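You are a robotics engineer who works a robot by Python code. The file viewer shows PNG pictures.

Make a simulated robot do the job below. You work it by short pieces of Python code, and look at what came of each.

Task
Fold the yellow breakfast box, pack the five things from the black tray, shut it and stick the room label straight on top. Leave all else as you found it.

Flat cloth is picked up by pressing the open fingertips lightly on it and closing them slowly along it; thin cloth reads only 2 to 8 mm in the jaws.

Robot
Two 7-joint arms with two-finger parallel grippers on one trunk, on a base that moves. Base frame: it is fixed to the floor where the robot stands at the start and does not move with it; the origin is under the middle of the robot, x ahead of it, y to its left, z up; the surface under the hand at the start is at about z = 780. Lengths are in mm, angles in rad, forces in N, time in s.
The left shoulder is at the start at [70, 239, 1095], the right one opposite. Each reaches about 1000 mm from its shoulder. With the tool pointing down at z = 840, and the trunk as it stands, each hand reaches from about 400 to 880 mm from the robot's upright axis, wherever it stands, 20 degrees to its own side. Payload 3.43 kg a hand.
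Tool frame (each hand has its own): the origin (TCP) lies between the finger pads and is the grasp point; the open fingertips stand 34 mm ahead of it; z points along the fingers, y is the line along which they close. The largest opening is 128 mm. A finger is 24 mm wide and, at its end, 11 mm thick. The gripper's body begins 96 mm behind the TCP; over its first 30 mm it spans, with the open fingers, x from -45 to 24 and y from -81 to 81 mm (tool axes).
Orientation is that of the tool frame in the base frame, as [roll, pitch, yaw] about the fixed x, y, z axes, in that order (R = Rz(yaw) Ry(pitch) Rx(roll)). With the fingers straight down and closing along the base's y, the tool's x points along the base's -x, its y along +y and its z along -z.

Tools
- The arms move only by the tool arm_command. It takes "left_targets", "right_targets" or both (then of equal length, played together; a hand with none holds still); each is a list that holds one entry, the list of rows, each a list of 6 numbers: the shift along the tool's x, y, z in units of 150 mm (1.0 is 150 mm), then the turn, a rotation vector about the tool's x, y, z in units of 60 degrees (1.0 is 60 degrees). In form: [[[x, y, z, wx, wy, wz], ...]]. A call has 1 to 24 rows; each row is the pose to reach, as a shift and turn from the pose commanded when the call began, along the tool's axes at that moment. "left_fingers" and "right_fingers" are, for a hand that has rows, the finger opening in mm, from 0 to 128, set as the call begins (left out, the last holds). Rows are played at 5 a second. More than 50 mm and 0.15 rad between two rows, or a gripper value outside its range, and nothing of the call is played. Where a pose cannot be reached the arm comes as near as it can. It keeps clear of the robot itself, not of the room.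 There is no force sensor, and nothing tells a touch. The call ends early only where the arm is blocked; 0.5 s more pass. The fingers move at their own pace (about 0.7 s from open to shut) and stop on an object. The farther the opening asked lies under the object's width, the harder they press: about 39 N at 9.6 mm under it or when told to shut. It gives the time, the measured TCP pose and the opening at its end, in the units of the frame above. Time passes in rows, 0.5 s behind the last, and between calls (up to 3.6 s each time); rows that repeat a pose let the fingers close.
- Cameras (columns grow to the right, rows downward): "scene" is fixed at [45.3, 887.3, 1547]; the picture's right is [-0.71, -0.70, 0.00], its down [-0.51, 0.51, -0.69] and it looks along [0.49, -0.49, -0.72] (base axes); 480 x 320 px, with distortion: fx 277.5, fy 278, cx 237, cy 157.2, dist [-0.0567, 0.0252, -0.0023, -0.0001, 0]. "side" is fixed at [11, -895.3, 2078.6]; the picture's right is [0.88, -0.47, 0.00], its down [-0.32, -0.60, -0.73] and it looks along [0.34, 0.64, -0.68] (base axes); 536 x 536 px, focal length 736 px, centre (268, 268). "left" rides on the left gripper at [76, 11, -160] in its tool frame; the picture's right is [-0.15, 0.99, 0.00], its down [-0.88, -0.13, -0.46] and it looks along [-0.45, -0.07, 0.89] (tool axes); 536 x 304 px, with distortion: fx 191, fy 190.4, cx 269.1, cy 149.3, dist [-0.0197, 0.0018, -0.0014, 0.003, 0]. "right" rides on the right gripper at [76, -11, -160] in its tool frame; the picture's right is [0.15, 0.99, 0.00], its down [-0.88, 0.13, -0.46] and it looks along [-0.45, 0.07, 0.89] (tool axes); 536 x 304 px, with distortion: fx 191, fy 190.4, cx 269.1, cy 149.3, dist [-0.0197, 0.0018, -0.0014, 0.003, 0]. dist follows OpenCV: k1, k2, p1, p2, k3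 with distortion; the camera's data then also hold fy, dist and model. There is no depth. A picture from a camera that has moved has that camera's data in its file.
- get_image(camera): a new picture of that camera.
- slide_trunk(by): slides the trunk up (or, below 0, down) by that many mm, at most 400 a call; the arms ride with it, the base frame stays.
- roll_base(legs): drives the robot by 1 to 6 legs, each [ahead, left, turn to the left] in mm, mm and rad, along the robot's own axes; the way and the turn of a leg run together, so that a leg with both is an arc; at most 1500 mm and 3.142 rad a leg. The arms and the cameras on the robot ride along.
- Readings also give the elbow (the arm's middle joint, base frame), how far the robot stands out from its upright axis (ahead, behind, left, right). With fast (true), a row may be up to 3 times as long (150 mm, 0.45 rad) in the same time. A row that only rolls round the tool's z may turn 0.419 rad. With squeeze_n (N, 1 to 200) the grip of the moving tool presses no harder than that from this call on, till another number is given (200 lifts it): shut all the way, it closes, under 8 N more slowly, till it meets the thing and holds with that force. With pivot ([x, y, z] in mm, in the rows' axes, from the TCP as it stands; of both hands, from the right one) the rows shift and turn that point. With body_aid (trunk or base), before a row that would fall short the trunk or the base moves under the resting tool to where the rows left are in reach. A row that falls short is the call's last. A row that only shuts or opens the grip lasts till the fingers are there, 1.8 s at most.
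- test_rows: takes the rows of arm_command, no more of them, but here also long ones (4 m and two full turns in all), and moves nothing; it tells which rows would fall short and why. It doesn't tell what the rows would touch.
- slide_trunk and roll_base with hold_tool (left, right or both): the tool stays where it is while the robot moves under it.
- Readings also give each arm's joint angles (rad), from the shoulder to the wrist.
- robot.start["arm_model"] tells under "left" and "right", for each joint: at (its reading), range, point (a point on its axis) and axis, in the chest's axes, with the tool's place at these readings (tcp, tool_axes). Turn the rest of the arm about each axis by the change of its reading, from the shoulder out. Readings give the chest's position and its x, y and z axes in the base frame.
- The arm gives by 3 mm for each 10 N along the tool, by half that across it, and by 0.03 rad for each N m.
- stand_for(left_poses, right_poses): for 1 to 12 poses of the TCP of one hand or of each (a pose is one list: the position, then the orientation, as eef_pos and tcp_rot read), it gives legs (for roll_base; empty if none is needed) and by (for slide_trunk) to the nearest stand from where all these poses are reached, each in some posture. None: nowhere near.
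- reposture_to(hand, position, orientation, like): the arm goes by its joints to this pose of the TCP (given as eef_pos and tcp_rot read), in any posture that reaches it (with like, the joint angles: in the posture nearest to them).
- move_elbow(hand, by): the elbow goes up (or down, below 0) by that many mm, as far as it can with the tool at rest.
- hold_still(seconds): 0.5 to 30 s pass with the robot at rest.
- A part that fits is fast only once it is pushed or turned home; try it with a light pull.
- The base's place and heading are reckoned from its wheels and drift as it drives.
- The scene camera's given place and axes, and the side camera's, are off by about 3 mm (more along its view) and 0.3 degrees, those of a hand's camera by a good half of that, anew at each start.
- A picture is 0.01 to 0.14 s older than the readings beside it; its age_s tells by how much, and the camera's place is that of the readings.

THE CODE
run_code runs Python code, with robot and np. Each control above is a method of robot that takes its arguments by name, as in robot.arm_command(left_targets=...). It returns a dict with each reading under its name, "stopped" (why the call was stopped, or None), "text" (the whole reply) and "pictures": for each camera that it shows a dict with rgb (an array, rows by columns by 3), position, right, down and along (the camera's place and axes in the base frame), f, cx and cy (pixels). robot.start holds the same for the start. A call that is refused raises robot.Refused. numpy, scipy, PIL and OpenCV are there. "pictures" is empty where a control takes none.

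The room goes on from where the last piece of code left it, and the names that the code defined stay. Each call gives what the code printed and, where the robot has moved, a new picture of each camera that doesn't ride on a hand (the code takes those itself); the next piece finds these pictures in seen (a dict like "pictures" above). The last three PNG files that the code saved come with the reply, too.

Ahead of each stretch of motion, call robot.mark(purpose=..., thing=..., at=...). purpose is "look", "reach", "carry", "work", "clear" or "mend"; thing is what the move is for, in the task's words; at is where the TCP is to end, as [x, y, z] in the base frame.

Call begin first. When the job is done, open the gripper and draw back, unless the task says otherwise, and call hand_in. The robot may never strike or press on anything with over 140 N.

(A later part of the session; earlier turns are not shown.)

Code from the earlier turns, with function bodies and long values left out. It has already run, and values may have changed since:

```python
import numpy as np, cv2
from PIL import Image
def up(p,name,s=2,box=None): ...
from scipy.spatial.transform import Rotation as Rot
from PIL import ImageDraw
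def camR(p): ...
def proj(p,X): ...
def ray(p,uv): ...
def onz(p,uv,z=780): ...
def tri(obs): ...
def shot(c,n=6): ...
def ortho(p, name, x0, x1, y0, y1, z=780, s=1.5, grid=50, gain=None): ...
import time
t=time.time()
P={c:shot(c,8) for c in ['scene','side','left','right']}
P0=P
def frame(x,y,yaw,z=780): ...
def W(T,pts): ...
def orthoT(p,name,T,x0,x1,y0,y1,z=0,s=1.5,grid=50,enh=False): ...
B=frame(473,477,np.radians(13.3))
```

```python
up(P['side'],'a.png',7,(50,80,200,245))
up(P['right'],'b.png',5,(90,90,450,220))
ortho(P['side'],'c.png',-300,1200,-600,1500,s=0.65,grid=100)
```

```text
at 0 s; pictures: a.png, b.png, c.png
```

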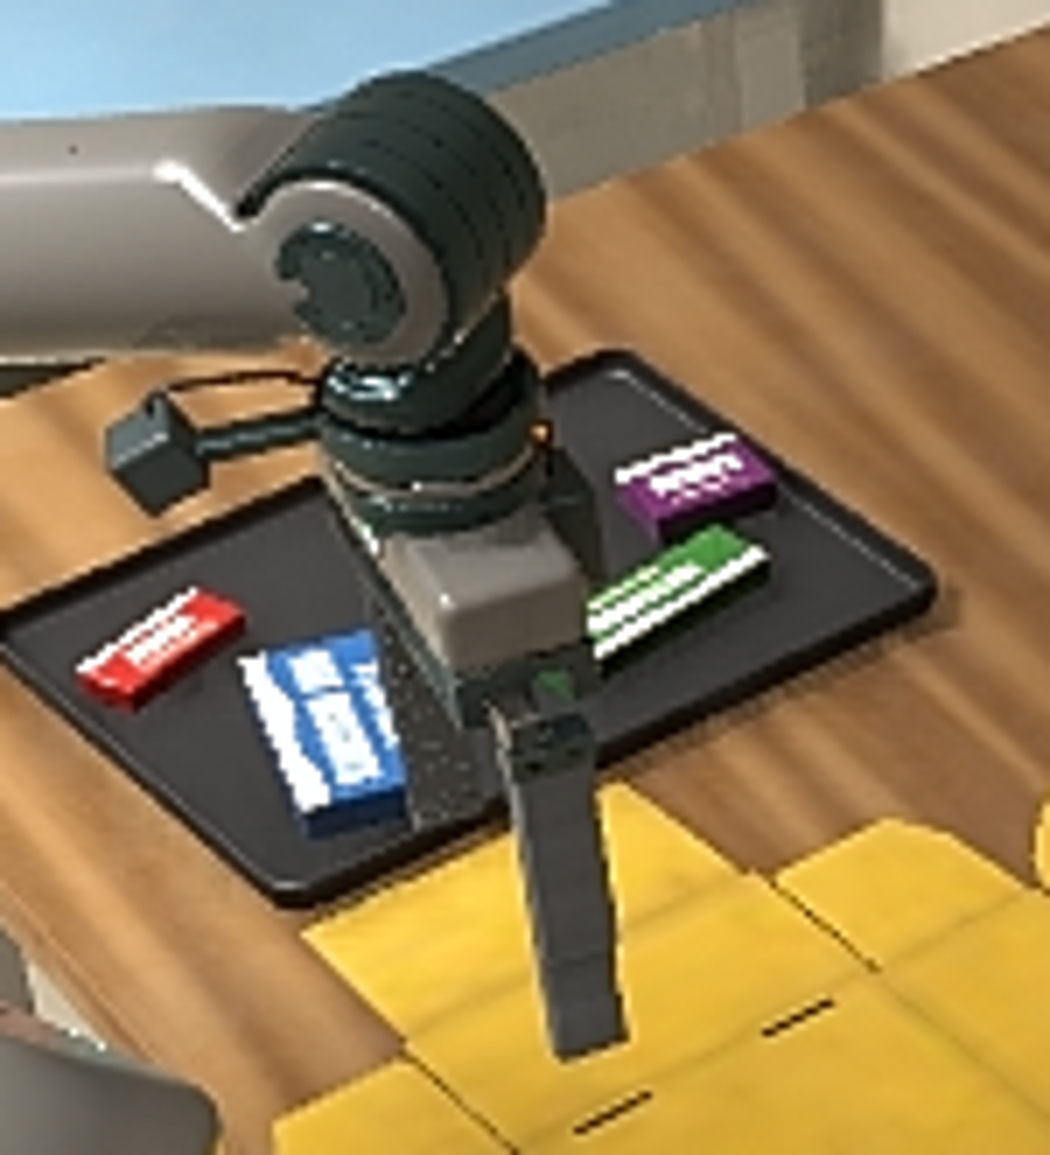

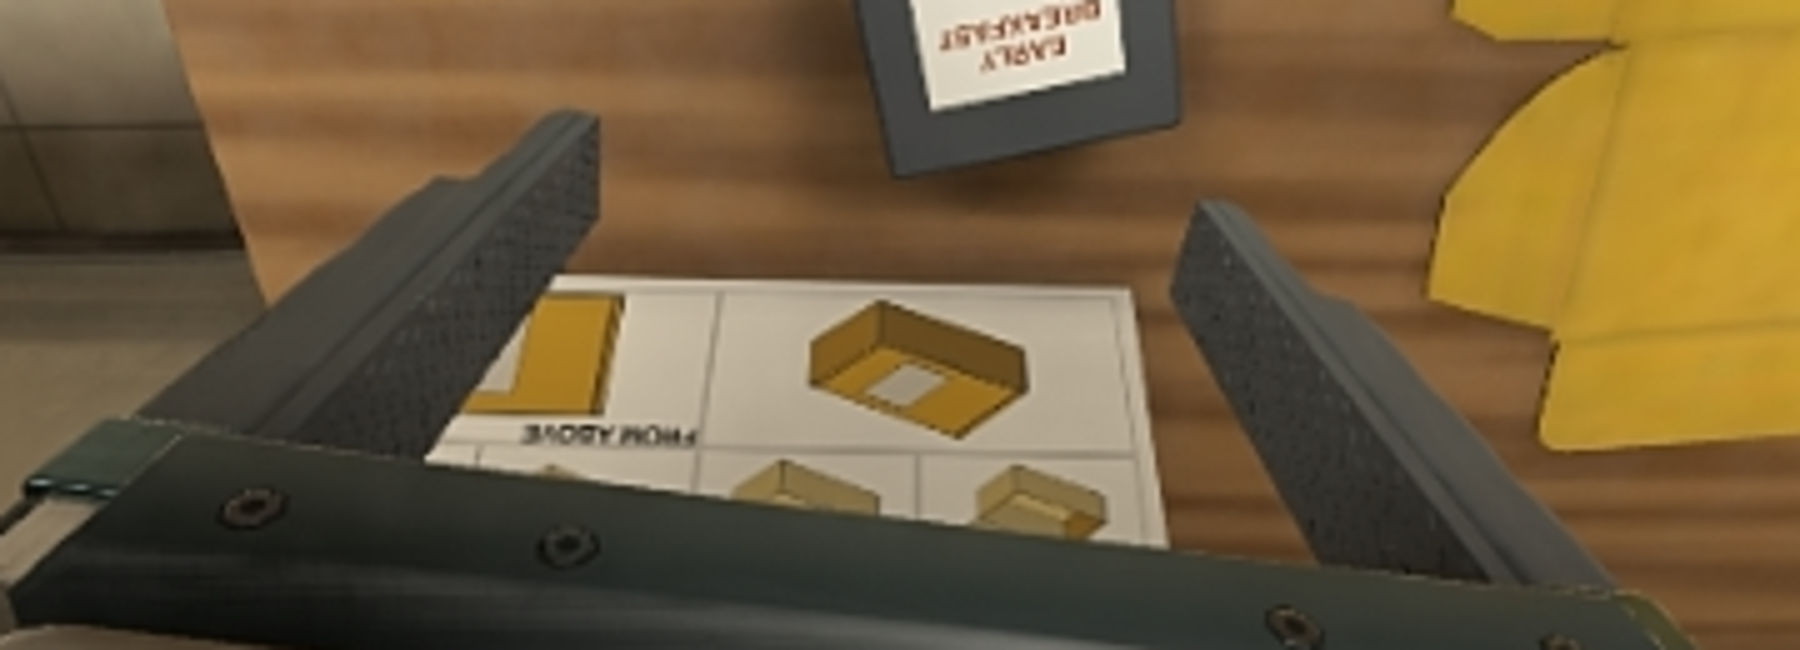

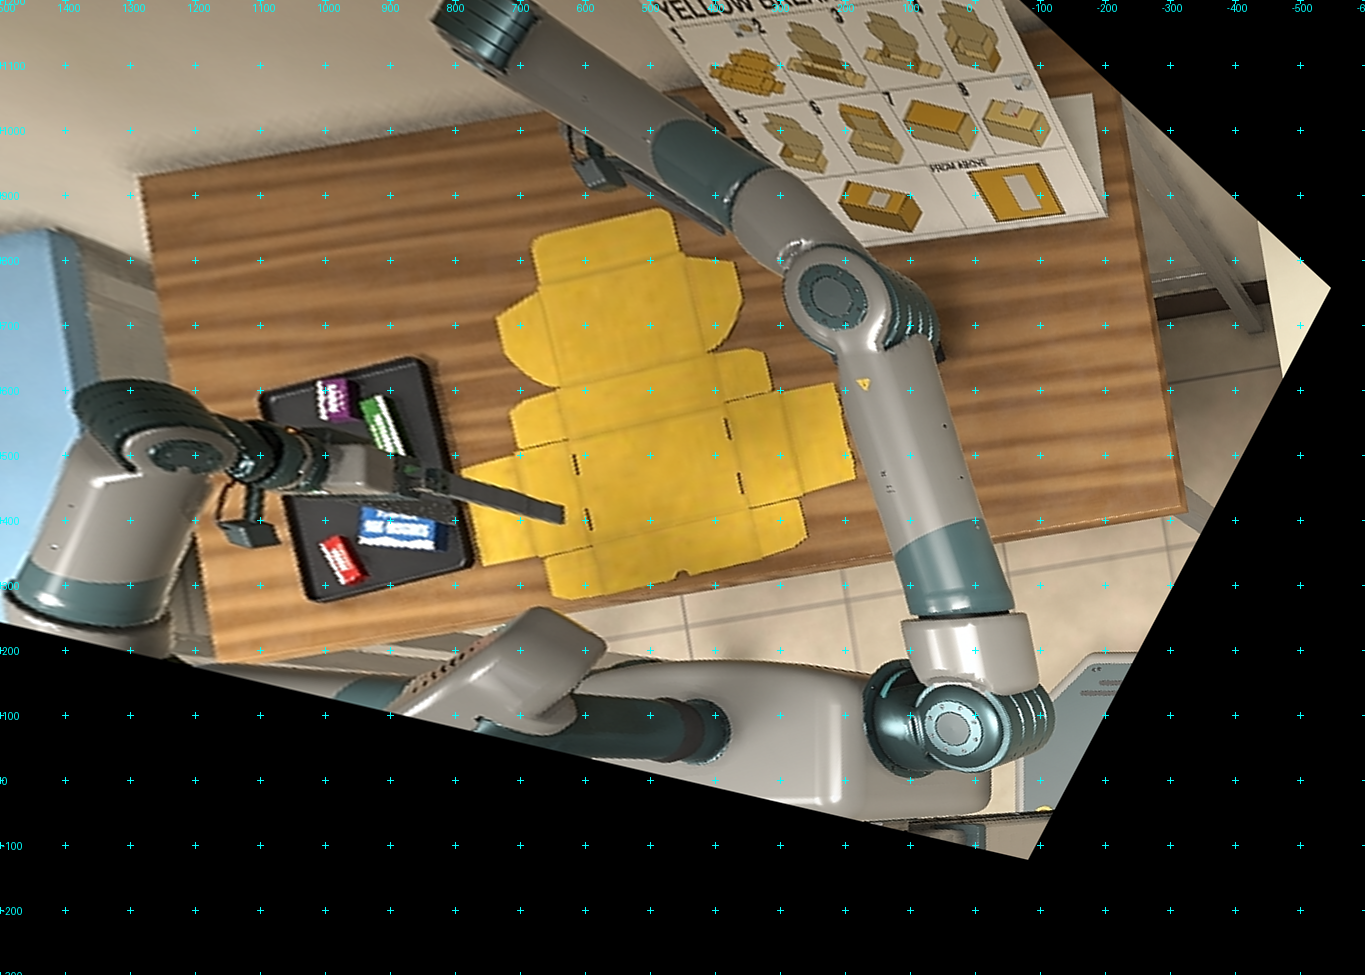

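```python
from scipy.optimize import least_squares
from scipy.ndimage import map_coordinates
def hinge(pt,ax,deg):
    R=Rot.from_rotvec(np.radians(deg)*np.array(ax,float)).as_matrix();T=np.eye(4);T[:3,:3]=R;T[:3,3]=np.array(pt)-R@np.array(pt,float);return T
def flatpolys():
    D={}
    D['base']=[(-82,-125),(82,-125),(82,125),(-82,125)]
    D['front']=[(-82,-124),(-82,124),(-162,124),(-162,10),(-153,5),(-153,-5),(-162,-10),(-162,-124)]
    D['back']=[(82,-124),(82,124),(162,124),(162,-124)]
    D['lid']=[(162,-113.5),(162,113.5),(322,113.5),(322,-113.5)]
    D['tuck']=[(322,-111),(322,111),(380,109),(392,104),(397,93),(397,-93),(392,-104),(380,-109)]
    for n,s in (('L',1),('R',-1)):
        D['fe'+n]=[(-84,124*s),(-84.5,201*s),(-145,201*s),(-157.5,177*s),(-161,124*s)]
        D['be'+n]=[(84,124*s),(84.5,201*s),(145,201*s),(157.5,177*s),(161,124*s)]
        D['o'+n]=[(-81.5,125*s),(81.5,125*s),(81.5,208*s),(-81.5,208*s)]
        D['b'+n]=[(-80,208*s),(80,208*s),(80,214*s),(-80,214*s)]
        D['i'+n]=[(-79.5,214*s),(79.5,214*s),(76,293.5*s),(-76,293.5*s)]
        D['d'+n]=[(165,113.5*s),(169,134*s),(184,154*s),(207,173*s),(234,188*s),(288,188*s),(314,113.5*s)]
    return {k:np.c_[np.array(v,float),np.zeros(len(v))] for k,v in D.items()}
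FP=flatpolys()
def boxT(a):
    g=lambda k:a.get(k,0.)
    T={'base':np.eye(4)}
    T['front']=hinge((-82,0,0),(0,1,0),g('front'))
    T['back']=hinge((82,0,0),(0,-1,0),g('back'))
    T['lid']=T['back']@hinge((162,0,0),(0,-1,0),g('lid'))
    T['tuck']=T['lid']@hinge((322,0,0),(0,-1,0),g('tuck'))
    for n,s in (('L',1),('R',-1)):
        T['fe'+n]=T['front']@hinge((0,124*s,0),(s,0,0),g('fe'+n))
        T['be'+n]=T['back']@hinge((0,124*s,0),(s,0,0),g('be'+n))
        T['o'+n]=hinge((0,125*s,0),(s,0,0),g('o'+n))
        T['b'+n]=T['o'+n]@hinge((0,208*s,0),(s,0,0),g('i'+n)/2)
        T['i'+n]=T['b'+n]@hinge((0,214*s,0),(s,0,0),g('i'+n)/2)
        T['d'+n]=T['lid']@hinge((0,113.5*s,0),(s,0,0),g('d'+n))
    return T
def boxpolys(B,a):
    T=boxT(a);return {k:W(B@T[k],v) for k,v in FP.items()}
def overlay(p,name,polys,s=3,box=None,col=(255,0,0),extra=None):
    im=Image.fromarray(p['rgb']);box=box or (0,0,im.width,im.height)
    im=im.crop(box);im=im.resize((int(im.width*s),int(im.height*s)),Image.BICUBIC);d=ImageDraw.Draw(im)
    def dr(polys,col):
      for v in (polys.values() if isinstance(polys,dict) else polys):
        v=np.asarray(v,float)
        for i in range(len(v)):
            q=v[i]+np.linspace(0,1,9)[:,None]*(v[(i+1)%len(v)]-v[i])
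            c=(q-p['position'])@camR(p).T
            if (c[:,2]<10).any() or (np.abs(c[:,:2]/c[:,2:])>2.2).any(): continue
            uv=(proj(p,q)+0.5-np.array(box[:2]))*s
            d.line([tuple(x) for x in uv],fill=col,width=1)
    dr(polys,col)
    if extra is not None: dr(extra,(0,255,255))
    if name: im.save(name)
    return im
def adj(p,c):
    q=dict(p);R=Rot.from_rotvec(np.array(c[3:6])).as_matrix()
    M=camR(p);U,_,Vt=np.linalg.svd(M);M=U@Vt
    q['position']=p['position']+np.array(c[:3])@M
    M2=R@M
    q['right'],q['down'],q['along']=M2;return q
def yel(rgb):
    f=rgb.astype(float);return f[...,1]-f[...,2]
# outline segments (flat)
segs=[]
for s in (1,-1):
    segs+=[((-162,20*s),(-162,115*s),(-1,0)),((-92,201*s),(-138,201*s),(0,s)),((92,201*s),(138,201*s),(0,s)),
           ((-20,293.5*s),(20,293.5*s),(0,s)),((79.2,222*s),(76.3,286*s),(1,0)),((-79.2,222*s),(-76.3,286*s),(-1,0)),
           ((240,188*s),(282,188*s),(0,s)),((330,110.7*s),(375,109.2*s),(0,s)),((397,5*s),(397,85*s),(1,0))]
def edgeobs(p,B,rng=14):
    Y=yel(p['rgb']);out=[]
    for si,(a,b,n) in enumerate(segs):
        for t in np.linspace(0,1,7):
            q=np.array(a)*(1-t)+np.array(b)*t;ds=np.arange(-rng,rng+.1,.25)
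            pts=np.c_[q+ds[:,None]*np.array(n),np.zeros(len(ds))]
            uv=proj(p,W(B,pts))
            if uv.min()<1 or uv[:,0].max()>Y.shape[1]-2 or uv[:,1].max()>Y.shape[0]-2: continue
            y=map_coordinates(Y,[uv[:,1],uv[:,0]],order=1)
            yi,yo=y[:10].mean(),y[-10:].mean()
            if yi<85 or yo>60 or yo<22: continue
            k=np.argmax(y<(yi+yo)/2)
            out.append((si,uv[k]))
    return out
B0=frame(470.8,476.4,np.radians(13.3),782)
CAL={c:np.zeros(6) for c in P}; CAL['side'][:3]=[-7,3,0]
for it in range(2):
    obs={c:edgeobs(adj(P[c],CAL[c]),B0,9) for c in P}
    cs=list(P)
    def res(x):
        Bx=frame(x[0],x[1],x[2],x[3]);Bi=np.linalg.inv(Bx);r=[]
        for i,c in enumerate(cs):
            cc=x[4+6*i:10+6*i];q=adj(P[c],cc)
            pts=W(Bi,onz(q,np.array([o[1] for o in obs[c]]),x[3]))
            for (si,_),pt in zip(obs[c],pts):
                a,b,n=segs[si];a=np.array(a);d=np.array(b)-a;nn=np.array([d[1],-d[0]])/np.linalg.norm(d);nn*=np.sign(nn@n)
                r.append(((pt[:2]-a)@nn-x[28+si%9])/1.0)
            k=1 if c in('scene','side') else .55
            r+=list(cc[:3]/(k*np.array([2,2,4])))+list(cc[3:]/(k*.004))
        r+=list(x[28:]/1.5)
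        return np.array(r)
    x0=np.r_[B0[0,3],B0[1,3],np.radians(13.3),B0[2,3],np.concatenate([CAL[c] for c in cs]),np.zeros(9)]
    sol=least_squares(res,x0,loss='soft_l1',x_scale='jac');x=sol.x
    B0=frame(x[0],x[1],x[2],x[3]);CAL={c:x[4+6*i:10+6*i] for i,c in enumerate(cs)}
np.set_printoptions(precision=3,suppress=True,linewidth=160)
print(x[:4],np.degrees(x[2]),x[28:],{c:len(obs[c]) for c in cs},np.std(sol.fun));print(CAL)
print('sd',np.sqrt(np.diag(np.linalg.inv(sol.jac.T@sol.jac)))[:4])
overlay(adj(P['side'],CAL['side']),'a.png',boxpolys(B0,{}),5,(80,165,325,340))
overlay(adj(P['left'],CAL['left']),'b.png',boxpolys(B0,{}),3)
overlay(adj(P['right'],CAL['right']),'c.png',boxpolys(B0,{}),3)
```

```text
[470.809 476.57    0.229 781.721] 13.093930441281099 [ 0.333 -0.586 -0.825 -0.047 -0.133 -0.374 -1.044  0.257  0.087] {'scene': 53, 'side': 53, 'left': 42, 'right': 62} 0.3147465954041962
{'scene': array([-0.44 ,  0.212,  1.847, -0.001,  0.   , -0.001]), 'side': array([-0.27 ,  0.636, -1.867,  0.002, -0.001, -0.002]), 'left': array([ 0.063, -0.019,  0.274,  0.   , -0.001,  0.001]), 'right': array([ 0.029,  0.145, -0.901,  0.   , -0.001,  0.001])}
sd [1.436 1.121 0.002 1.75 ]
at 0 s; pictures: a.png, b.png, c.png
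```

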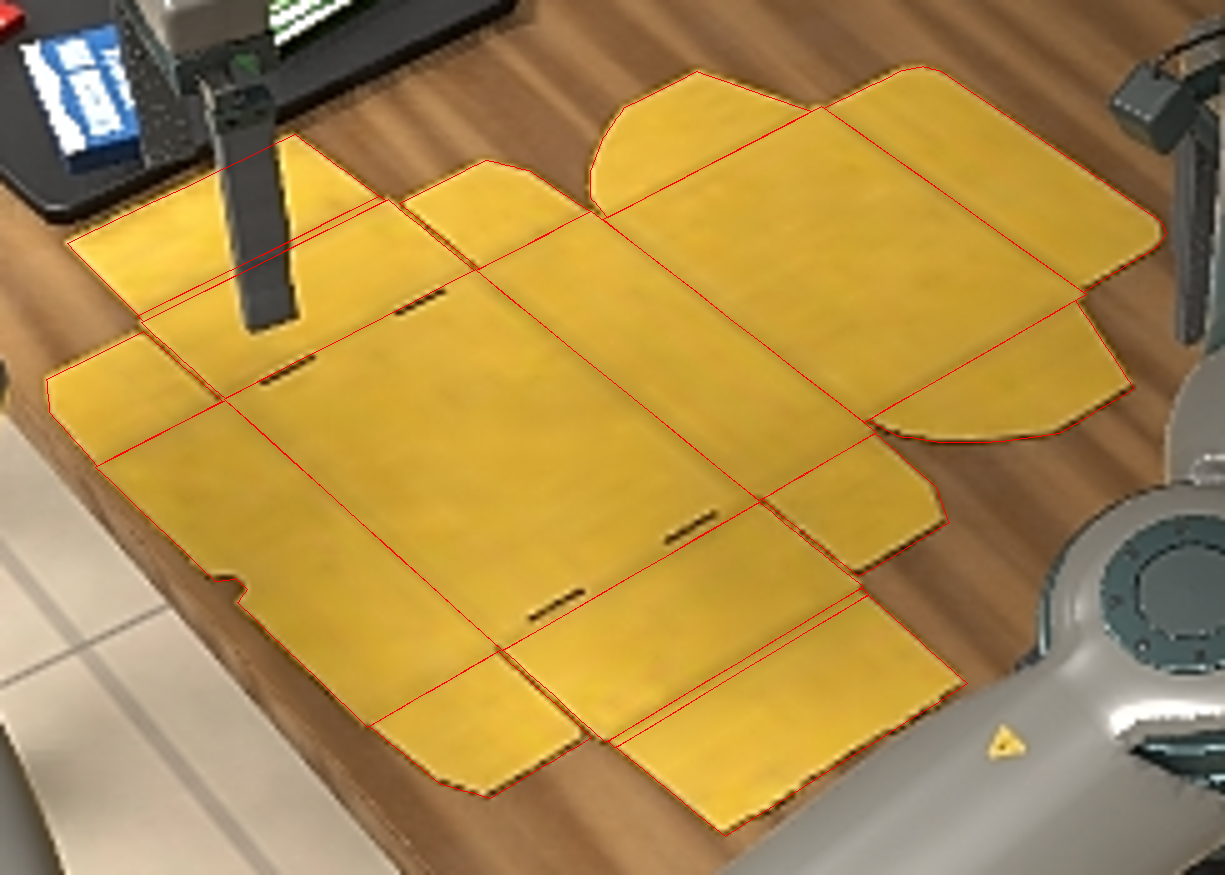

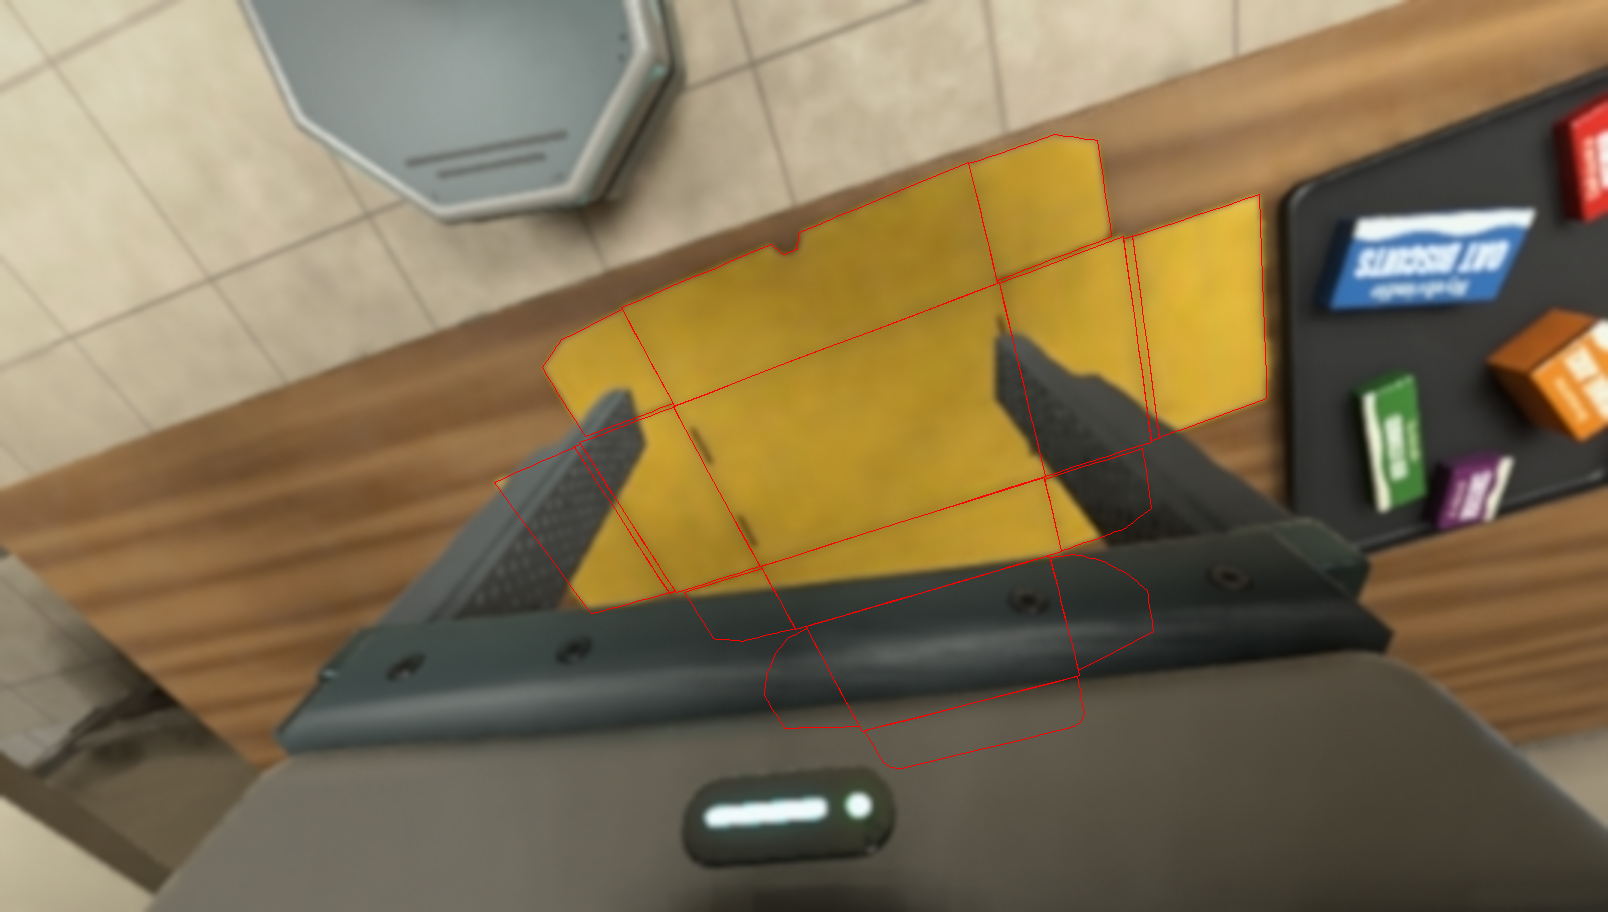

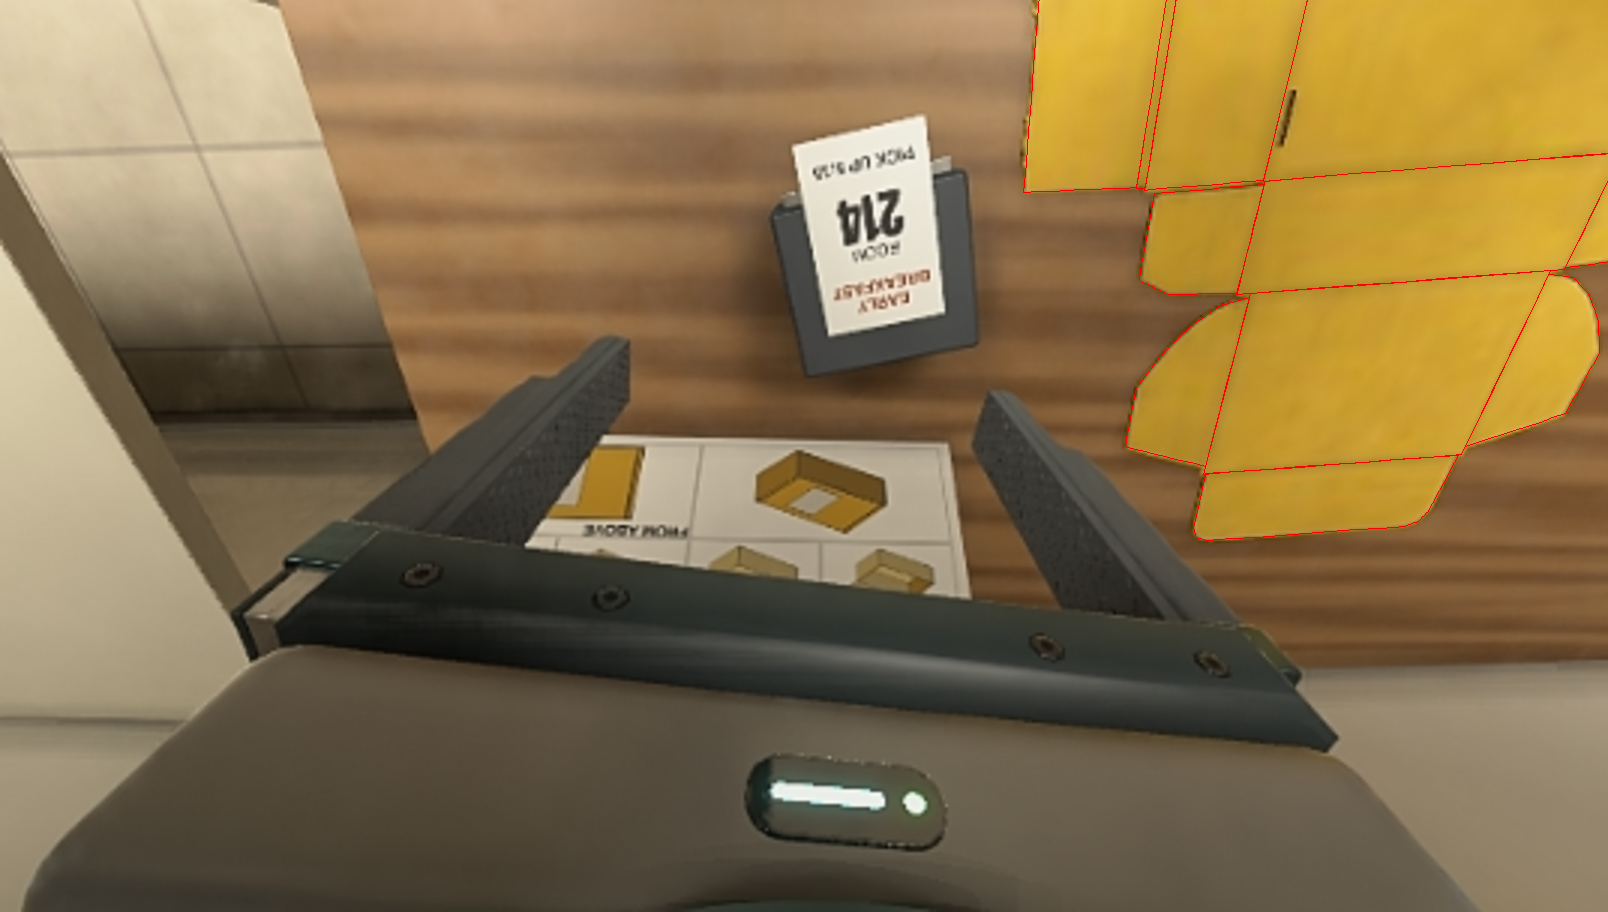

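```python
from scipy.spatial.transform import Slerp
AM=robot.start['arm_model']
def pose(p,R):
    T=np.eye(4);T[:3,:3]=R;T[:3,3]=p;return T
def rd(r,h): return pose(r[h+'_eef_pos'],Rot.from_euler('xyz',r[h+'_tcp_rot']).as_matrix())
def chestT(r): 
    M=np.array(r['chest axes']).T;U,_,Vt=np.linalg.svd(M);return pose(r['chest position'],U@Vt)
def fk(h,q,C):
    m=AM[h];T=C.copy();ax=[];pt=[]
    for i in range(7):
        a=np.array(m['axis'][i]);a=a/np.linalg.norm(a);p=np.array(m['point'][i])
        ax.append(T[:3,:3]@a);pt.append(W(T,p))
        T=T@hinge(p,a,np.degrees(q[i]-m['at'][i]))
    M=np.array(m['tool_axes']).T;U,_,Vt=np.linalg.svd(M)
    return T@pose(m['tcp'],U@Vt),np.array(ax),np.array(pt)
def ik(h,Tt,q0,C,n=40):
    q=np.array(q0,float);rg=np.array(AM[h]['range'])
    for i in range(n):
        T,ax,pt=fk(h,q,C)
        e=np.r_[(Tt[:3,3]-T[:3,3])/300,Rot.from_matrix(Tt[:3,:3]@T[:3,:3].T).as_rotvec()]
        if np.linalg.norm(e)<3e-4 and i>2: break
        J=np.r_[np.cross(ax,T[:3,3]-pt).T/300,ax.T]
        Ji=J.T@np.linalg.inv(J@J.T+1e-3*np.eye(6))
        g=np.clip(rg[:,0]+.3-q,0,None)-np.clip(q-rg[:,1]+.3,0,None)
        dq=Ji@e+(np.eye(7)-np.linalg.pinv(J)@J)@g*.5
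        q=np.clip(q+dq*min(1,.3/np.abs(dq).max()),rg[:,0],rg[:,1])
    return q,np.linalg.norm(e[:3])*300,np.linalg.norm(e[3:]),pt
def rv(v): return Rot.from_rotvec(np.radians(np.array(v,float))).as_matrix()
RD=np.diag([-1.,1,-1])
def ori(cam=180,fw=0,lf=0):
    """tool down, camera side at azimuth cam; the wrist then leans to the left by lf and toward the robot by fw (deg)"""
    return rv([0,-fw,0])@rv([-lf,0,0])@rv([0,0,cam-180])@RD
def tp(B,p,R,off=(0,0,34)):
    "TCP pose that puts tool point off at p (box frame)"
    return B@pose(np.array(p,float)-R@np.array(off,float),R)
def interp(T0,T1,n,off=(0,0,0),ease=False):
    s=Slerp([0,1],Rot.from_matrix([T0[:3,:3],T1[:3,:3]]));off=np.array(off,float)
    p0,p1=W(T0,off),W(T1,off);out=[]
    for t in np.arange(1,n+1)/n:
        if ease: t=t*t*(3-2*t)*.6+t*.4
        R=s(t).as_matrix();out.append(pose(p0+(p1-p0)*t-R@off,R))
    return out
def dist(T0,T1): return np.linalg.norm(T0[:3,3]-T1[:3,3]),Rot.from_matrix(T0[:3,:3].T@T1[:3,:3]).magnitude()
def seg(T0,T1,mm=45,rad=.14,off=(0,0,0)):
    d,a=dist(T0,T1);return interp(T0,T1,max(1,int(np.ceil(max(d/mm,a/rad)))),off)
def path(T0,wps,mm=45,rad=.14,off=(0,0,0)):
    out=[]
    for T in wps: out+=seg(T0,T,mm,rad,off);T0=T
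    return out
def simik(h,rows,q,C,show=None):
    worst=0;rg=np.array(AM[h]['range']);mm=9
    for i,T in enumerate(rows):
        q,e,er,pt=ik(h,T,q,C);worst=max(worst,e+er*100);m=np.minimum(q-rg[:,0],rg[:,1]-q);mm=min(mm,m.min())
    print(show or '',h,'n',len(rows),'err %.1f margin %.2f'%(worst,mm),np.round(q,2),'elbow',pt[3].round())
    return q
S=robot.start
C0=chestT(S);R0=frame(-1.9,-3.0,0.001,0)
for h in('left','right'): print(dist(fk(h,S[h+'_joint angles'],C0)[0],rd(S,h)))
for D in (450,480):
    pr=W(B0,[-D,0,0]);Rb=frame(pr[0],pr[1],np.radians(13.1),0);M=Rb@np.linalg.inv(R0);C=M@C0
    print('D',D,pr)
    q=S['left_joint angles'];T=M@rd(S,'left')
    for nm,Tn in [('hold35',tp(B0,[0,40,0],ori(180,35))),('hold0',tp(B0,[0,40,0],ori(180,0))),('holdL',tp(B0,[0,40,0],ori(180,0,30))),('Ledge',tp(B0,[0,260,0],ori(180)))]:
        q=simik('left',seg(T,Tn),q,C,nm);T=Tn
    q=S['right_joint angles'];T=M@rd(S,'right')
    for nm,Tn in [('lid',tp(B0,[270,-140,0],ori(71))),('lid90',tp(B0,[60,-150,200],ori(90))),('lid120',tp(B0,[-40,-150,180],ori(90))),('front',tp(B0,[-130,-100,0],ori(90))),('front2',tp(B0,[-40,-100,55],ori(90,0,-20))),
        ('fear',tp(B0,[-100,-175,40],ori(90,0,-45))),('bear',tp(B0,[110,-175,40],ori(90,0,-45))),('side',tp(B0,[0,-260,0],ori(180))),('side2',tp(B0,[0,-70,100],ori(180,0,-30))),('side3',tp(B0,[0,-120,20],ori(180)))]:
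        q=simik('right',seg(T,Tn),q,C,nm);T=Tn
```

```text
(np.float64(4.417091563043084), 0.00503273404131864)
(np.float64(5.603602607502731), 0.007229294317424267)
D 450 [ 32.509 374.623 781.721]
hold35 left n 11 err 294.7 margin 0.00 [-1.15  2.57  0.98  2.51  0.83 -1.63  2.66] elbow [ 340.  911. 1230.]
hold0 left n 5 err 223.5 margin 0.00 [-1.15  2.57  1.03  2.19  1.61 -1.02  1.8 ] elbow [ 340.  911. 1232.]
holdL left n 4 err 103.2 margin 0.00 [-1.15  2.57  0.78  2.27  1.42 -0.39  1.68] elbow [ 340.  915. 1225.]
Ledge left n 5 err 0.1 margin 0.00 [-0.97  2.43  0.61  2.3   1.59 -0.89  1.36] elbow [ 272.  953. 1264.]
lid right n 14 err 0.0 margin 0.21 [ 1.57  0.4  -1.69  1.27 -1.54  1.45 -0.37] elbow [ 583.  119. 1090.]
lid90 right n 7 err 0.0 margin 0.33 [ 1.88  0.65 -1.53  2.   -1.25  1.67 -0.2 ] elbow [ 542.   10. 1207.]
lid120 right n 3 err 0.0 margin 0.19 [ 1.91  0.7  -1.51  2.32 -1.2   1.6   0.06] elbow [ 533.   -9. 1211.]
front right n 5 err 34.6 margin 0.00 [ 1.59  0.47 -1.78  2.51 -1.73  1.45  0.55] elbow [ 579.   89. 1097.]
front2 right n 3 err 18.1 margin 0.00 [ 1.61  0.83 -1.63  2.42 -1.59  1.18  0.03] elbow [ 528.  -54. 1104.]
fear right n 4 err 0.0 margin 0.00 [ 1.34  1.39 -1.64  2.49 -1.36  0.75 -0.68] elbow [ 353. -220. 1068.]
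bear right n 5 err 0.0 margin 0.13 [ 1.39  1.05 -1.55  1.87 -1.06  0.94 -0.99] elbow [ 469. -130. 1052.]
side right n 13 err 0.0 margin 0.21 [ 1.55  0.99 -1.69  2.3  -1.67  1.48 -1.83] elbow [ 489. -111. 1086.]
side2 right n 5 err 0.0 margin 0.20 [ 1.54  0.84 -1.47  2.3  -1.47  1.12 -1.69] elbow [ 524.  -60. 1089.]
side3 right n 4 err 0.0 margin 0.21 [ 1.61  0.61 -1.69  2.25 -1.61  1.47 -1.5 ] elbow [ 565.   30. 1105.]
D 480 [  3.289 367.827 781.721]
hold35 left n 11 err 250.7 margin 0.00 [-1.15  2.57  0.98  2.51  0.81 -1.54  2.56] elbow [ 311.  905. 1230.]
hold0 left n 5 err 198.4 margin 0.00 [-1.15  2.57  1.02  2.11  1.66 -1.02  1.69] elbow [ 311.  904. 1232.]
holdL left n 4 err 107.5 margin 0.00 [-1.15  2.57  0.78  2.18  1.62 -0.39  1.46] elbow [ 310.  908. 1225.]
Ledge left n 5 err 2.3 margin 0.00 [-0.98  2.45  0.62  2.21  1.65 -0.89  1.27] elbow [ 252.  941. 1262.]
lid right n 14 err 0.0 margin 0.21 [ 1.56  0.34 -1.69  1.11 -1.53  1.46 -0.47] elbow [ 556.  138. 1087.]
lid90 right n 7 err 0.0 margin 0.32 [ 1.87  0.63 -1.54  1.91 -1.27  1.68 -0.27] elbow [ 517.   12. 1204.]
lid120 right n 3 err 0.0 margin 0.28 [ 1.89  0.69 -1.52  2.24 -1.22  1.62 -0.02] elbow [ 506.  -13. 1206.]
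front right n 5 err 0.0 margin 0.01 [ 1.59  0.51 -1.76  2.51 -1.71  1.45  0.44] elbow [ 547.   67. 1096.]
front2 right n 3 err 0.0 margin 0.05 [ 1.59  0.82 -1.61  2.33 -1.56  1.2  -0.06] elbow [ 501.  -57. 1100.]
fear right n 4 err 0.0 margin 0.09 [ 1.32  1.34 -1.58  2.41 -1.31  0.78 -0.72] elbow [ 341. -217. 1062.]
bear right n 5 err 0.0 margin 0.22 [ 1.37  0.99 -1.51  1.77 -1.05  0.99 -1.02] elbow [ 453. -120. 1044.]
side right n 13 err 0.0 margin 0.31 [ 1.53  0.96 -1.65  2.21 -1.66  1.49 -1.89] elbow [ 467. -108. 1081.]
side2 right n 5 err 0.0 margin 0.30 [ 1.52  0.82 -1.44  2.21 -1.44  1.15 -1.77] elbow [ 499.  -59. 1082.]
side3 right n 4 err 0.0 margin 0.31 [ 1.59  0.61 -1.67  2.16 -1.6   1.49 -1.59] elbow [ 536.   25. 1099.]
at 0 s; pictures: none, as the robot has not moved
```

```python
robot.mark(purpose='reach',thing='yellow breakfast box',at=[470,477,820])
r=robot.roll_base(legs=[[18,365,0.2276]])
print(r['text'])
ST=r
P={c:shot(c,3) for c in ['left','right']}
overlay(P['left'],'a.png',boxpolys(B0,{}),2.5)
overlay(P['right'],'b.png',boxpolys(B0,{}),2.5)
print(W(np.linalg.inv(B0),[*r['robot x, y, heading'][:2],0]))
```

```text
time_s: 2.9
left_eef_pos: [214.9, 884.9, 1022.5]
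left_tcp_rot: [-3.137, -0.001, -2.925]
left_opening: 128.1
left_joint angles: [0.115, 1.712, 0.346, 2.304, 1.993, -1.806, 0.801]
left_elbow: [-74.6, 1036.2, 1168.6]
right_eef_pos: [636.0, 582.8, 1063.8]
right_tcp_rot: [-3.14, 0.0, -2.923]
right_opening: 128.0
right_joint angles: [1.831, -0.042, -1.419, 0.916, -1.445, 1.838, -2.147]
right_elbow: [488.5, 286.8, 1209.3]
trunk travel left (down, up): [-575.0, 365.0]
robot x, y, heading: [-21.5, 368.5, 0.223]
stands out: [743.0, 299.0, 745.0, 299.0]
chest position: [-18.8, 373.3, 1094.6]
chest axes: [[0.9764, 0.2159, -0.0036], [-0.2159, 0.9764, -0.0031], [0.0028, 0.0038, 1.0]]
[-503.992    6.271 -781.721]
at 3 s; pictures: scene, side, a.png, b.png
```

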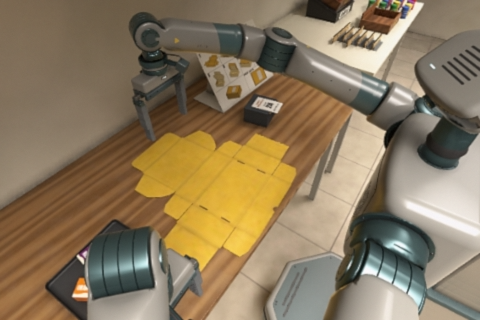

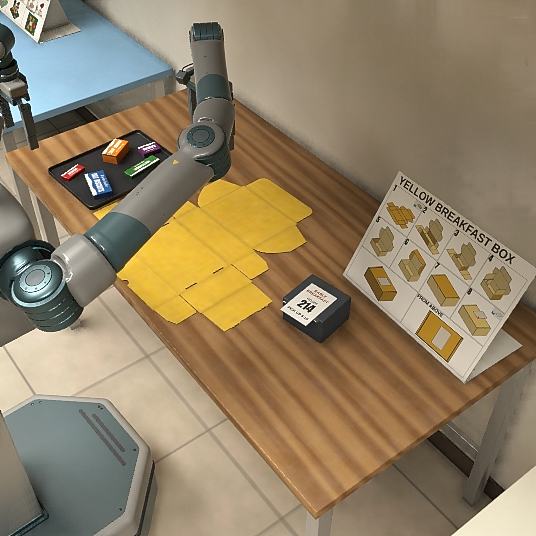

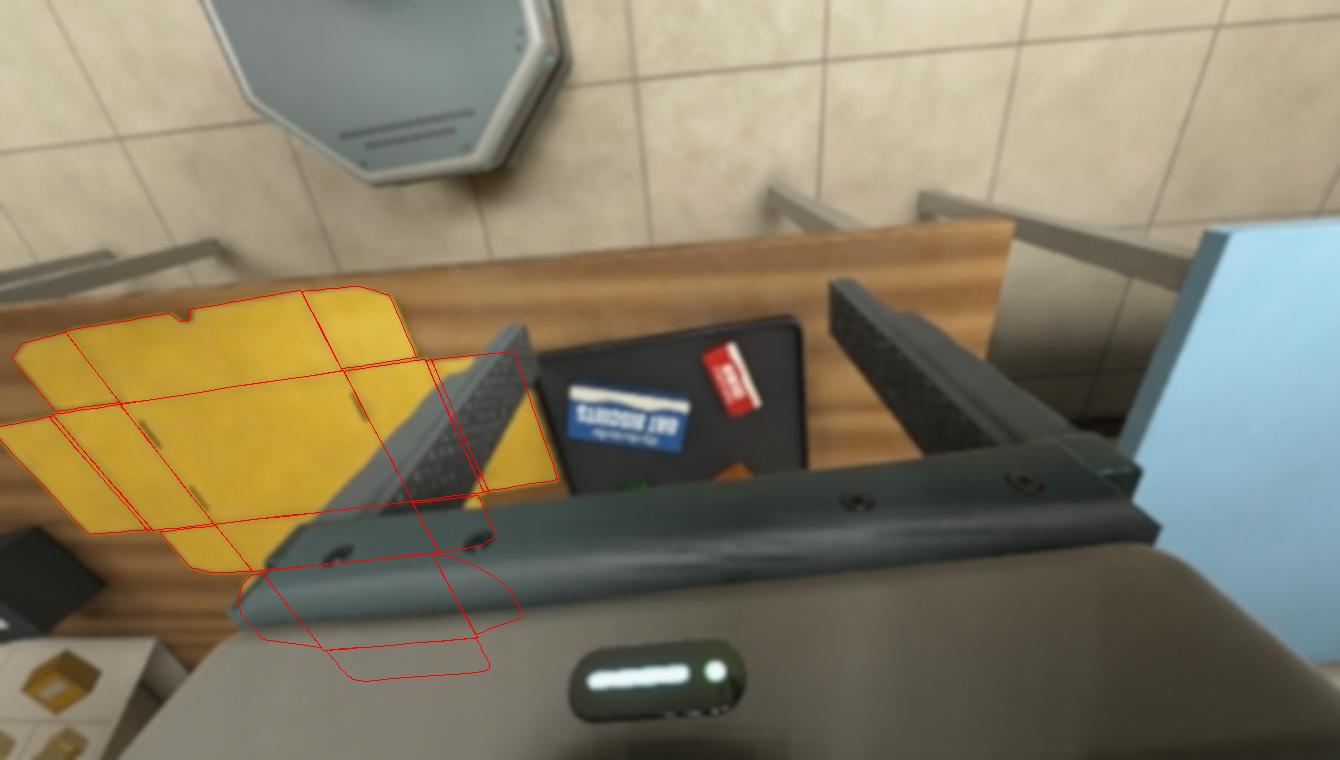

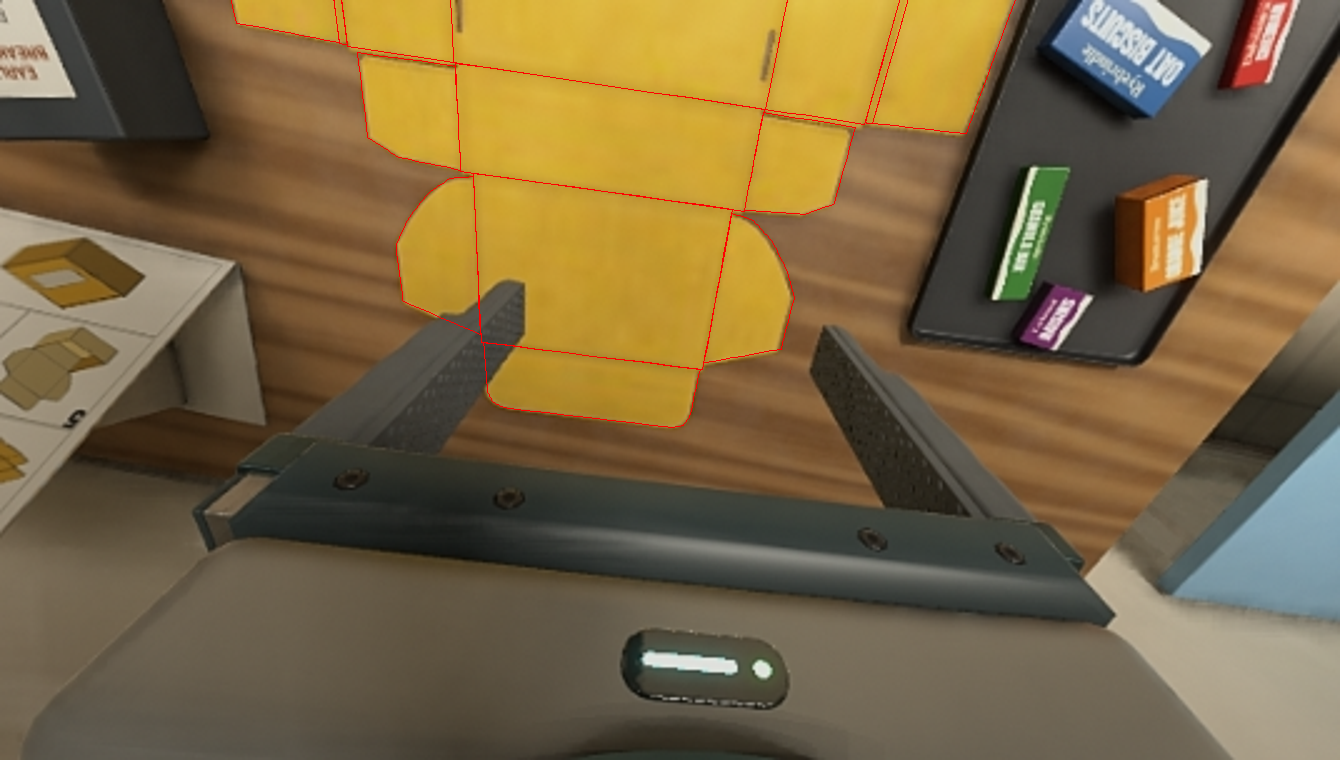

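```python
P1={c:shot(c,6) for c in ['scene','side','left','right']}
S1=ST
def fitflat(items,Bg,rng=7):
    "items: list of (cam name, picture, group); one box pose per group, shared camera corrections"
    global CAL
    cs=['scene','side','left','right'];G=len(Bg)
    ob=[edgeobs(adj(p,CAL[c]),Bg[g],rng) for c,p,g in items]
    def res(x):
        r=[]
        for (c,p,g),o in zip(items,ob):
            if not o: continue
            Bi=np.linalg.inv(frame(*x[34+3*g:37+3*g],x[33]));q=adj(p,x[6*cs.index(c):6*cs.index(c)+6])
            pts=W(Bi,onz(q,np.array([k[1] for k in o]),x[33]).reshape(-1,3))
            for (si,_),pt in zip(o,pts):
                a,b,n=segs[si];a=np.array(a);d=np.array(b)-a;nn=np.array([d[1],-d[0]])/np.linalg.norm(d);nn*=np.sign(nn@n)
                r.append(((pt[:2]-a)@nn-x[24+si%9])/1.0)
        for i,c in enumerate(cs):
            k=1 if c in('scene','side') else .55;cc=x[6*i:6*i+6]
            r+=list(cc[:3]/(k*np.array([2,2,4])))+list(cc[3:]/(k*.004))
        return np.array(r+list(x[24:33]/1.5))
    x0=np.r_[np.concatenate([CAL[c] for c in cs]),np.zeros(9),Bg[0][2,3],np.concatenate([[b[0,3],b[1,3],np.arctan2(b[1,0],b[0,0])] for b in Bg])]
    sol=least_squares(res,x0,loss='soft_l1',x_scale='jac');x=sol.x
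    CAL={c:x[6*i:6*i+6] for i,c in enumerate(cs)}
    print('z',x[33],'poses',x[34:],'dims',x[24:33],[len(o) for o in ob],'rms',np.std(sol.fun),'sd',np.sqrt(np.diag(np.linalg.inv(sol.jac.T@sol.jac)))[33:])
    return [frame(*x[34+3*g:37+3*g],x[33]) for g in range(G)]
FI=[(c,P0[c],0) for c in P0]+[(c,P1[c],0) for c in('scene','side')]+[(c,P1[c],1) for c in('left','right')]
B0,B=fitflat(FI,[B0,B0])
cur={h:rd(ST,h) for h in('left','right')}
OP={'left':128,'right':128}
def rows_of(T0,Ts):
    out=[]
    for T in Ts:
        D=np.linalg.inv(T0)@T
        out.append([float(x) for x in np.r_[D[:3,3]/150,Rot.from_matrix(D[:3,:3]).as_rotvec()/(np.pi/3)]])
    return out
def test(L=None,R=None):
    kw={}
    if L: kw['left_targets']=[rows_of(cur['left'],L)]
    if R: kw['right_targets']=[rows_of(cur['right'],R)]
    r=robot.test_rows(**kw);print(r['text']);return r
def inB(T,off=(0,0,34)): return W(np.linalg.inv(B)@T,off)
def go(L=None,R=None,lf=None,rf=None,verbose=False,**kw):
    global ST
    H={h:list(x) for h,x in(('left',L),('right',R)) if x}
    n=max(len(x) for x in H.values())
    for h in H: H[h]+=[H[h][-1]]*(n-len(H[h]))
    F={'left':lf,'right':rf}
    for i in range(0,n,24):
        a=dict(kw)
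        for h in H:
            a[h+'_targets']=[rows_of(cur[h],H[h][i:i+24])]
            if F[h] is not None and i==0: a[h+'_fingers']=F[h];OP[h]=F[h]
        r=robot.arm_command(**a);ST=r
        for h in H: cur[h]=H[h][i:i+24][-1]
        known=('time_s','left_','right_','trunk travel','robot x','stands out','chest ')
        ex=[l for l in r['text'].split('\n') if not l.startswith(known)]
        if verbose: print(r['text'])
        elif ex: print('TEXT:',ex)
        if r['stopped']:
            print('STOPPED',r['stopped']);break
    status();return r
def status():
    for h in('left','right'):
        m=rd(ST,h);Bi=np.linalg.inv(B)
        print('t',ST['time_s'],h,'tip',inB(m).round(1),'err',(inB(m)-inB(cur[h])).round(1),'rot',Rot.from_matrix((Bi@m)[:3,:3]@(Bi@cur[h])[:3,:3].T).as_rotvec().round(3),'op',ST[h+'_opening'],np.round(ST[h+'_joint angles'],2))
RH=ori(180,30);OH=(12,0,34)
Lp=path(cur['left'],[tp(B,[-10,40,25],RH,OH)],mm=44)
RW=ori(70.7)@rv([3,0,0]);OW=(0,35,34)
nW=np.array([.944,-.33,0]);cW=np.array([301.3,-150,0])
Rp=path(cur['right'],[tp(B,cW+6*nW+[0,0,25],RW,OW)])
print(len(Lp),len(Rp))
n=max(len(Lp),len(Rp))
Lp=interp(cur['left'],Lp[-1],n);Rp=interp(cur['right'],Rp[-1],n)
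test(Lp,Rp)
```

```text
z 781.2696851597566 poses [470.733 477.255   0.229 470.757 477.756   0.225] dims [ 0.595 -0.413 -0.748 -0.093 -0.061 -0.116 -0.802  0.15   0.523] [56, 99, 45, 61, 87, 85, 62, 64] rms 0.32629895912233714 sd [1.642 1.407 1.086 0.001 1.409 1.253 0.001]
11 14
left hand would fall short: row 5, 6, 7, 8, 9, 10, 11, 12, 13, 14 (row 5: joint 4 at its end (1 is at the shoulder); short by 22.0 mm and 0.035 rad; another posture of the arm reaches the last pose; with body_aid the robot looks for a place from which the rows are in reach)
at 3 s; pictures: scene, side
```

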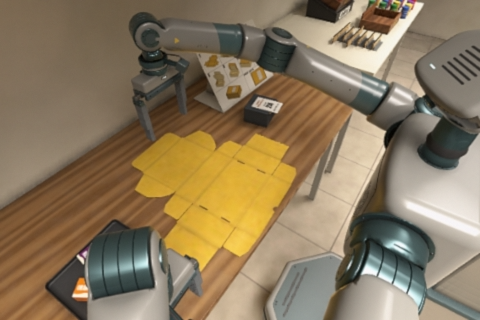

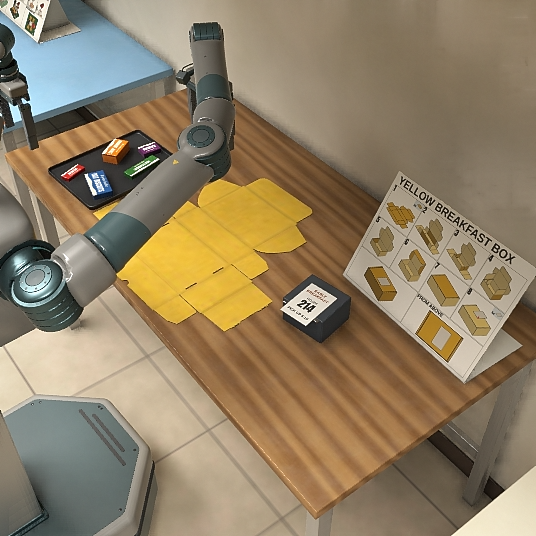

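```python
from scipy.interpolate import CubicSpline, PchipInterpolator
from scipy.spatial.transform import RotationSpline
def spl(T0,wps,n=None,mm=44,rad=.135,off=(0,0,34)):
    Ts=[T0]+list(wps);off=np.array(off,float)
    s=np.r_[0,np.cumsum([max(dist(a,b)[0]/mm,dist(a,b)[1]/rad,1e-3) for a,b in zip(Ts[:-1],Ts[1:])])]
    Pp=PchipInterpolator(s,np.array([W(Bi_@T,off) for T in Ts for Bi_ in [np.linalg.inv(B)]]))
    Rs=Slerp(s,Rot.from_matrix([T[:3,:3] for T in Ts]))
    u=np.linspace(0,s[-1],400);Rm=Rs(u).as_matrix();pp=W(B,Pp(u))-Rm@off
    da=(Rot.from_matrix(Rm[:-1]).inv()*Rot.from_matrix(Rm[1:])).magnitude()
    c=np.r_[0,np.cumsum(np.maximum(np.linalg.norm(np.diff(pp,axis=0),axis=1)/mm,da/rad)+1e-9)]
    n=max(n or 1,int(np.ceil(c[-1]-1e-3)))
    out=[]
    for t in np.interp(np.linspace(0,c[-1],n+1)[1:],c,u):
        t=min(t,s[-1]);R=Rs(t).as_matrix();out.append(pose(W(B,Pp(t))-R@off,R))
    return out
def Q(h): return np.array(ST[h+'_joint angles'])
for via in ([-40,280,170],[10,280,170]):
    Lp=spl(cur['left'],[tp(B,via,ori(180,5)),tp(B,[-10,40,25],RH,OH)],n=14)
    simik('left',Lp,Q('left'),chestT(ST))
    test(Lp)
# direct solutions
for q0 in ([1.6,0.6,1.7,2.2,1.6,-1.5,1.2],[1.2,1.0,1.4,2.3,1.9,-1.3,1.0]):
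    print(ik('left',Lp[-1],q0,chestT(ST))[:3])
```

```text
left n 14 err 172.1 margin 0.00 [-1.15  2.57  1.05  2.42  1.   -1.35  2.31] elbow [ 290.  899. 1232.]
left hand would fall short: row 11, 12, 13, 14 (row 11: joint 1, 2 at its end (1 is at the shoulder); short by 4.0 mm and 0.0 rad; another posture of the arm reaches the last pose; with body_aid the robot looks for a place from which the rows are in reach)
 left n 14 err 172.1 margin 0.00 [-1.15  2.57  1.05  2.42  1.   -1.35  2.31] elbow [ 290.  899. 1232.]
left hand would fall short: row 12, 13, 14 (row 12: joint 1, 2 at its end (1 is at the shoulder); short by 35.0 mm and 0.052 rad; another posture of the arm reaches the last pose; with body_aid the robot looks for a place from which the rows are in reach)
(array([ 0.3  , -0.401, -0.392,  2.364, -0.719, -2.007, -0.154]), np.float64(61.03848391040887), np.float64(0.23934365450465583))
(array([ 1.453,  0.354, -1.616,  2.353,  0.948, -1.8  ,  1.947]), np.float64(0.055184335857847884), np.float64(0.0001577117968817704))
at 3 s; pictures: scene, side
```

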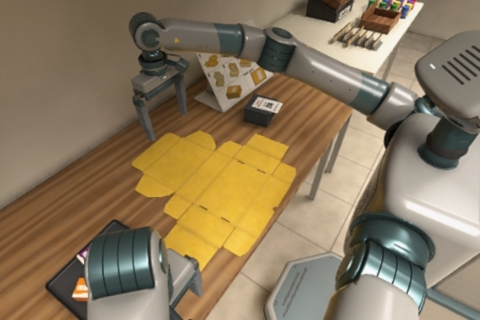

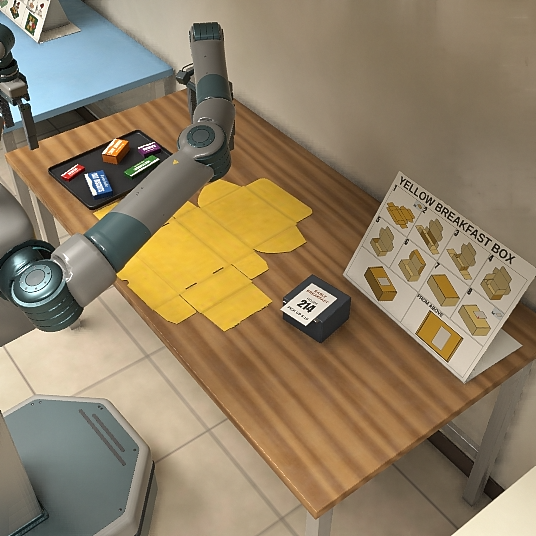

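```python
C=chestT(ST)
Th=tp(B,[-10,40,45],RH,OH)
for q0 in ([1.45,.35,-1.6,2.35,.95,-1.8,1.95],[1.75,.35,-1.4,2.35,.9,-1.6,1.95],[2.0,.35,-1.2,2.35,.9,-1.4,1.95]):
    q,e,er,pt=ik('left',Th,q0,C);print(q,e,er,'elbow',W(np.linalg.inv(B),pt[3]))
q=ik('left',Th,[1.75,.35,-1.4,2.35,.9,-1.6,1.95],C)[0];qh=q
for t in np.linspace(0,1,9):
    T,_,pt=fk('left',Q('left')*(1-t)+q*t,C);print(inB(T).round(),W(np.linalg.inv(B),pt[[3,5]]).round().tolist())
```

```text
[ 1.518  0.351 -1.615  2.359  1.013 -1.781  1.967] 0.03858026715920097 0.00011136460021338614 elbow [-18.724 357.668 289.981]
[ 1.571  0.348 -1.67   2.359  1.028 -1.729  2.   ] 0.030773833504389992 2.641323303981157e-05 elbow [-17.685 356.266 310.358]
[ 1.63   0.34  -1.73   2.359  1.043 -1.67   2.035] 0.018162931032221878 3.283805387752804e-05 elbow [-17.394 353.559 332.738]
[-161.  452.  210.] [[-407.0, 667.0, 387.0], [-162.0, 453.0, 480.0]]
[-143.  443.  154.] [[-395.0, 672.0, 314.0], [-148.0, 468.0, 423.0]]
[-116.  407.  104.] [[-359.0, 662.0, 248.0], [-124.0, 451.0, 370.0]]
[-84. 349.  67.] [[-303.0, 638.0, 200.0], [-96.0, 405.0, 331.0]]
[-54. 277.  46.] [[-235.0, 599.0, 174.0], [-73.0, 335.0, 309.0]]
[-32. 202.  39.] [[-164.0, 549.0, 175.0], [-64.0, 253.0, 302.0]]
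[-18. 133.  40.] [[-99.0, 491.0, 201.0], [-74.0, 169.0, 302.0]]
[-10.  77.  44.] [[-48.0, 425.0, 248.0], [-100.0, 95.0, 298.0]]
[ 0. 40. 51.] [[-18.0, 356.0, 310.0], [-135.0, 40.0, 285.0]]
at 3 s; pictures: none, as the robot has not moved
```

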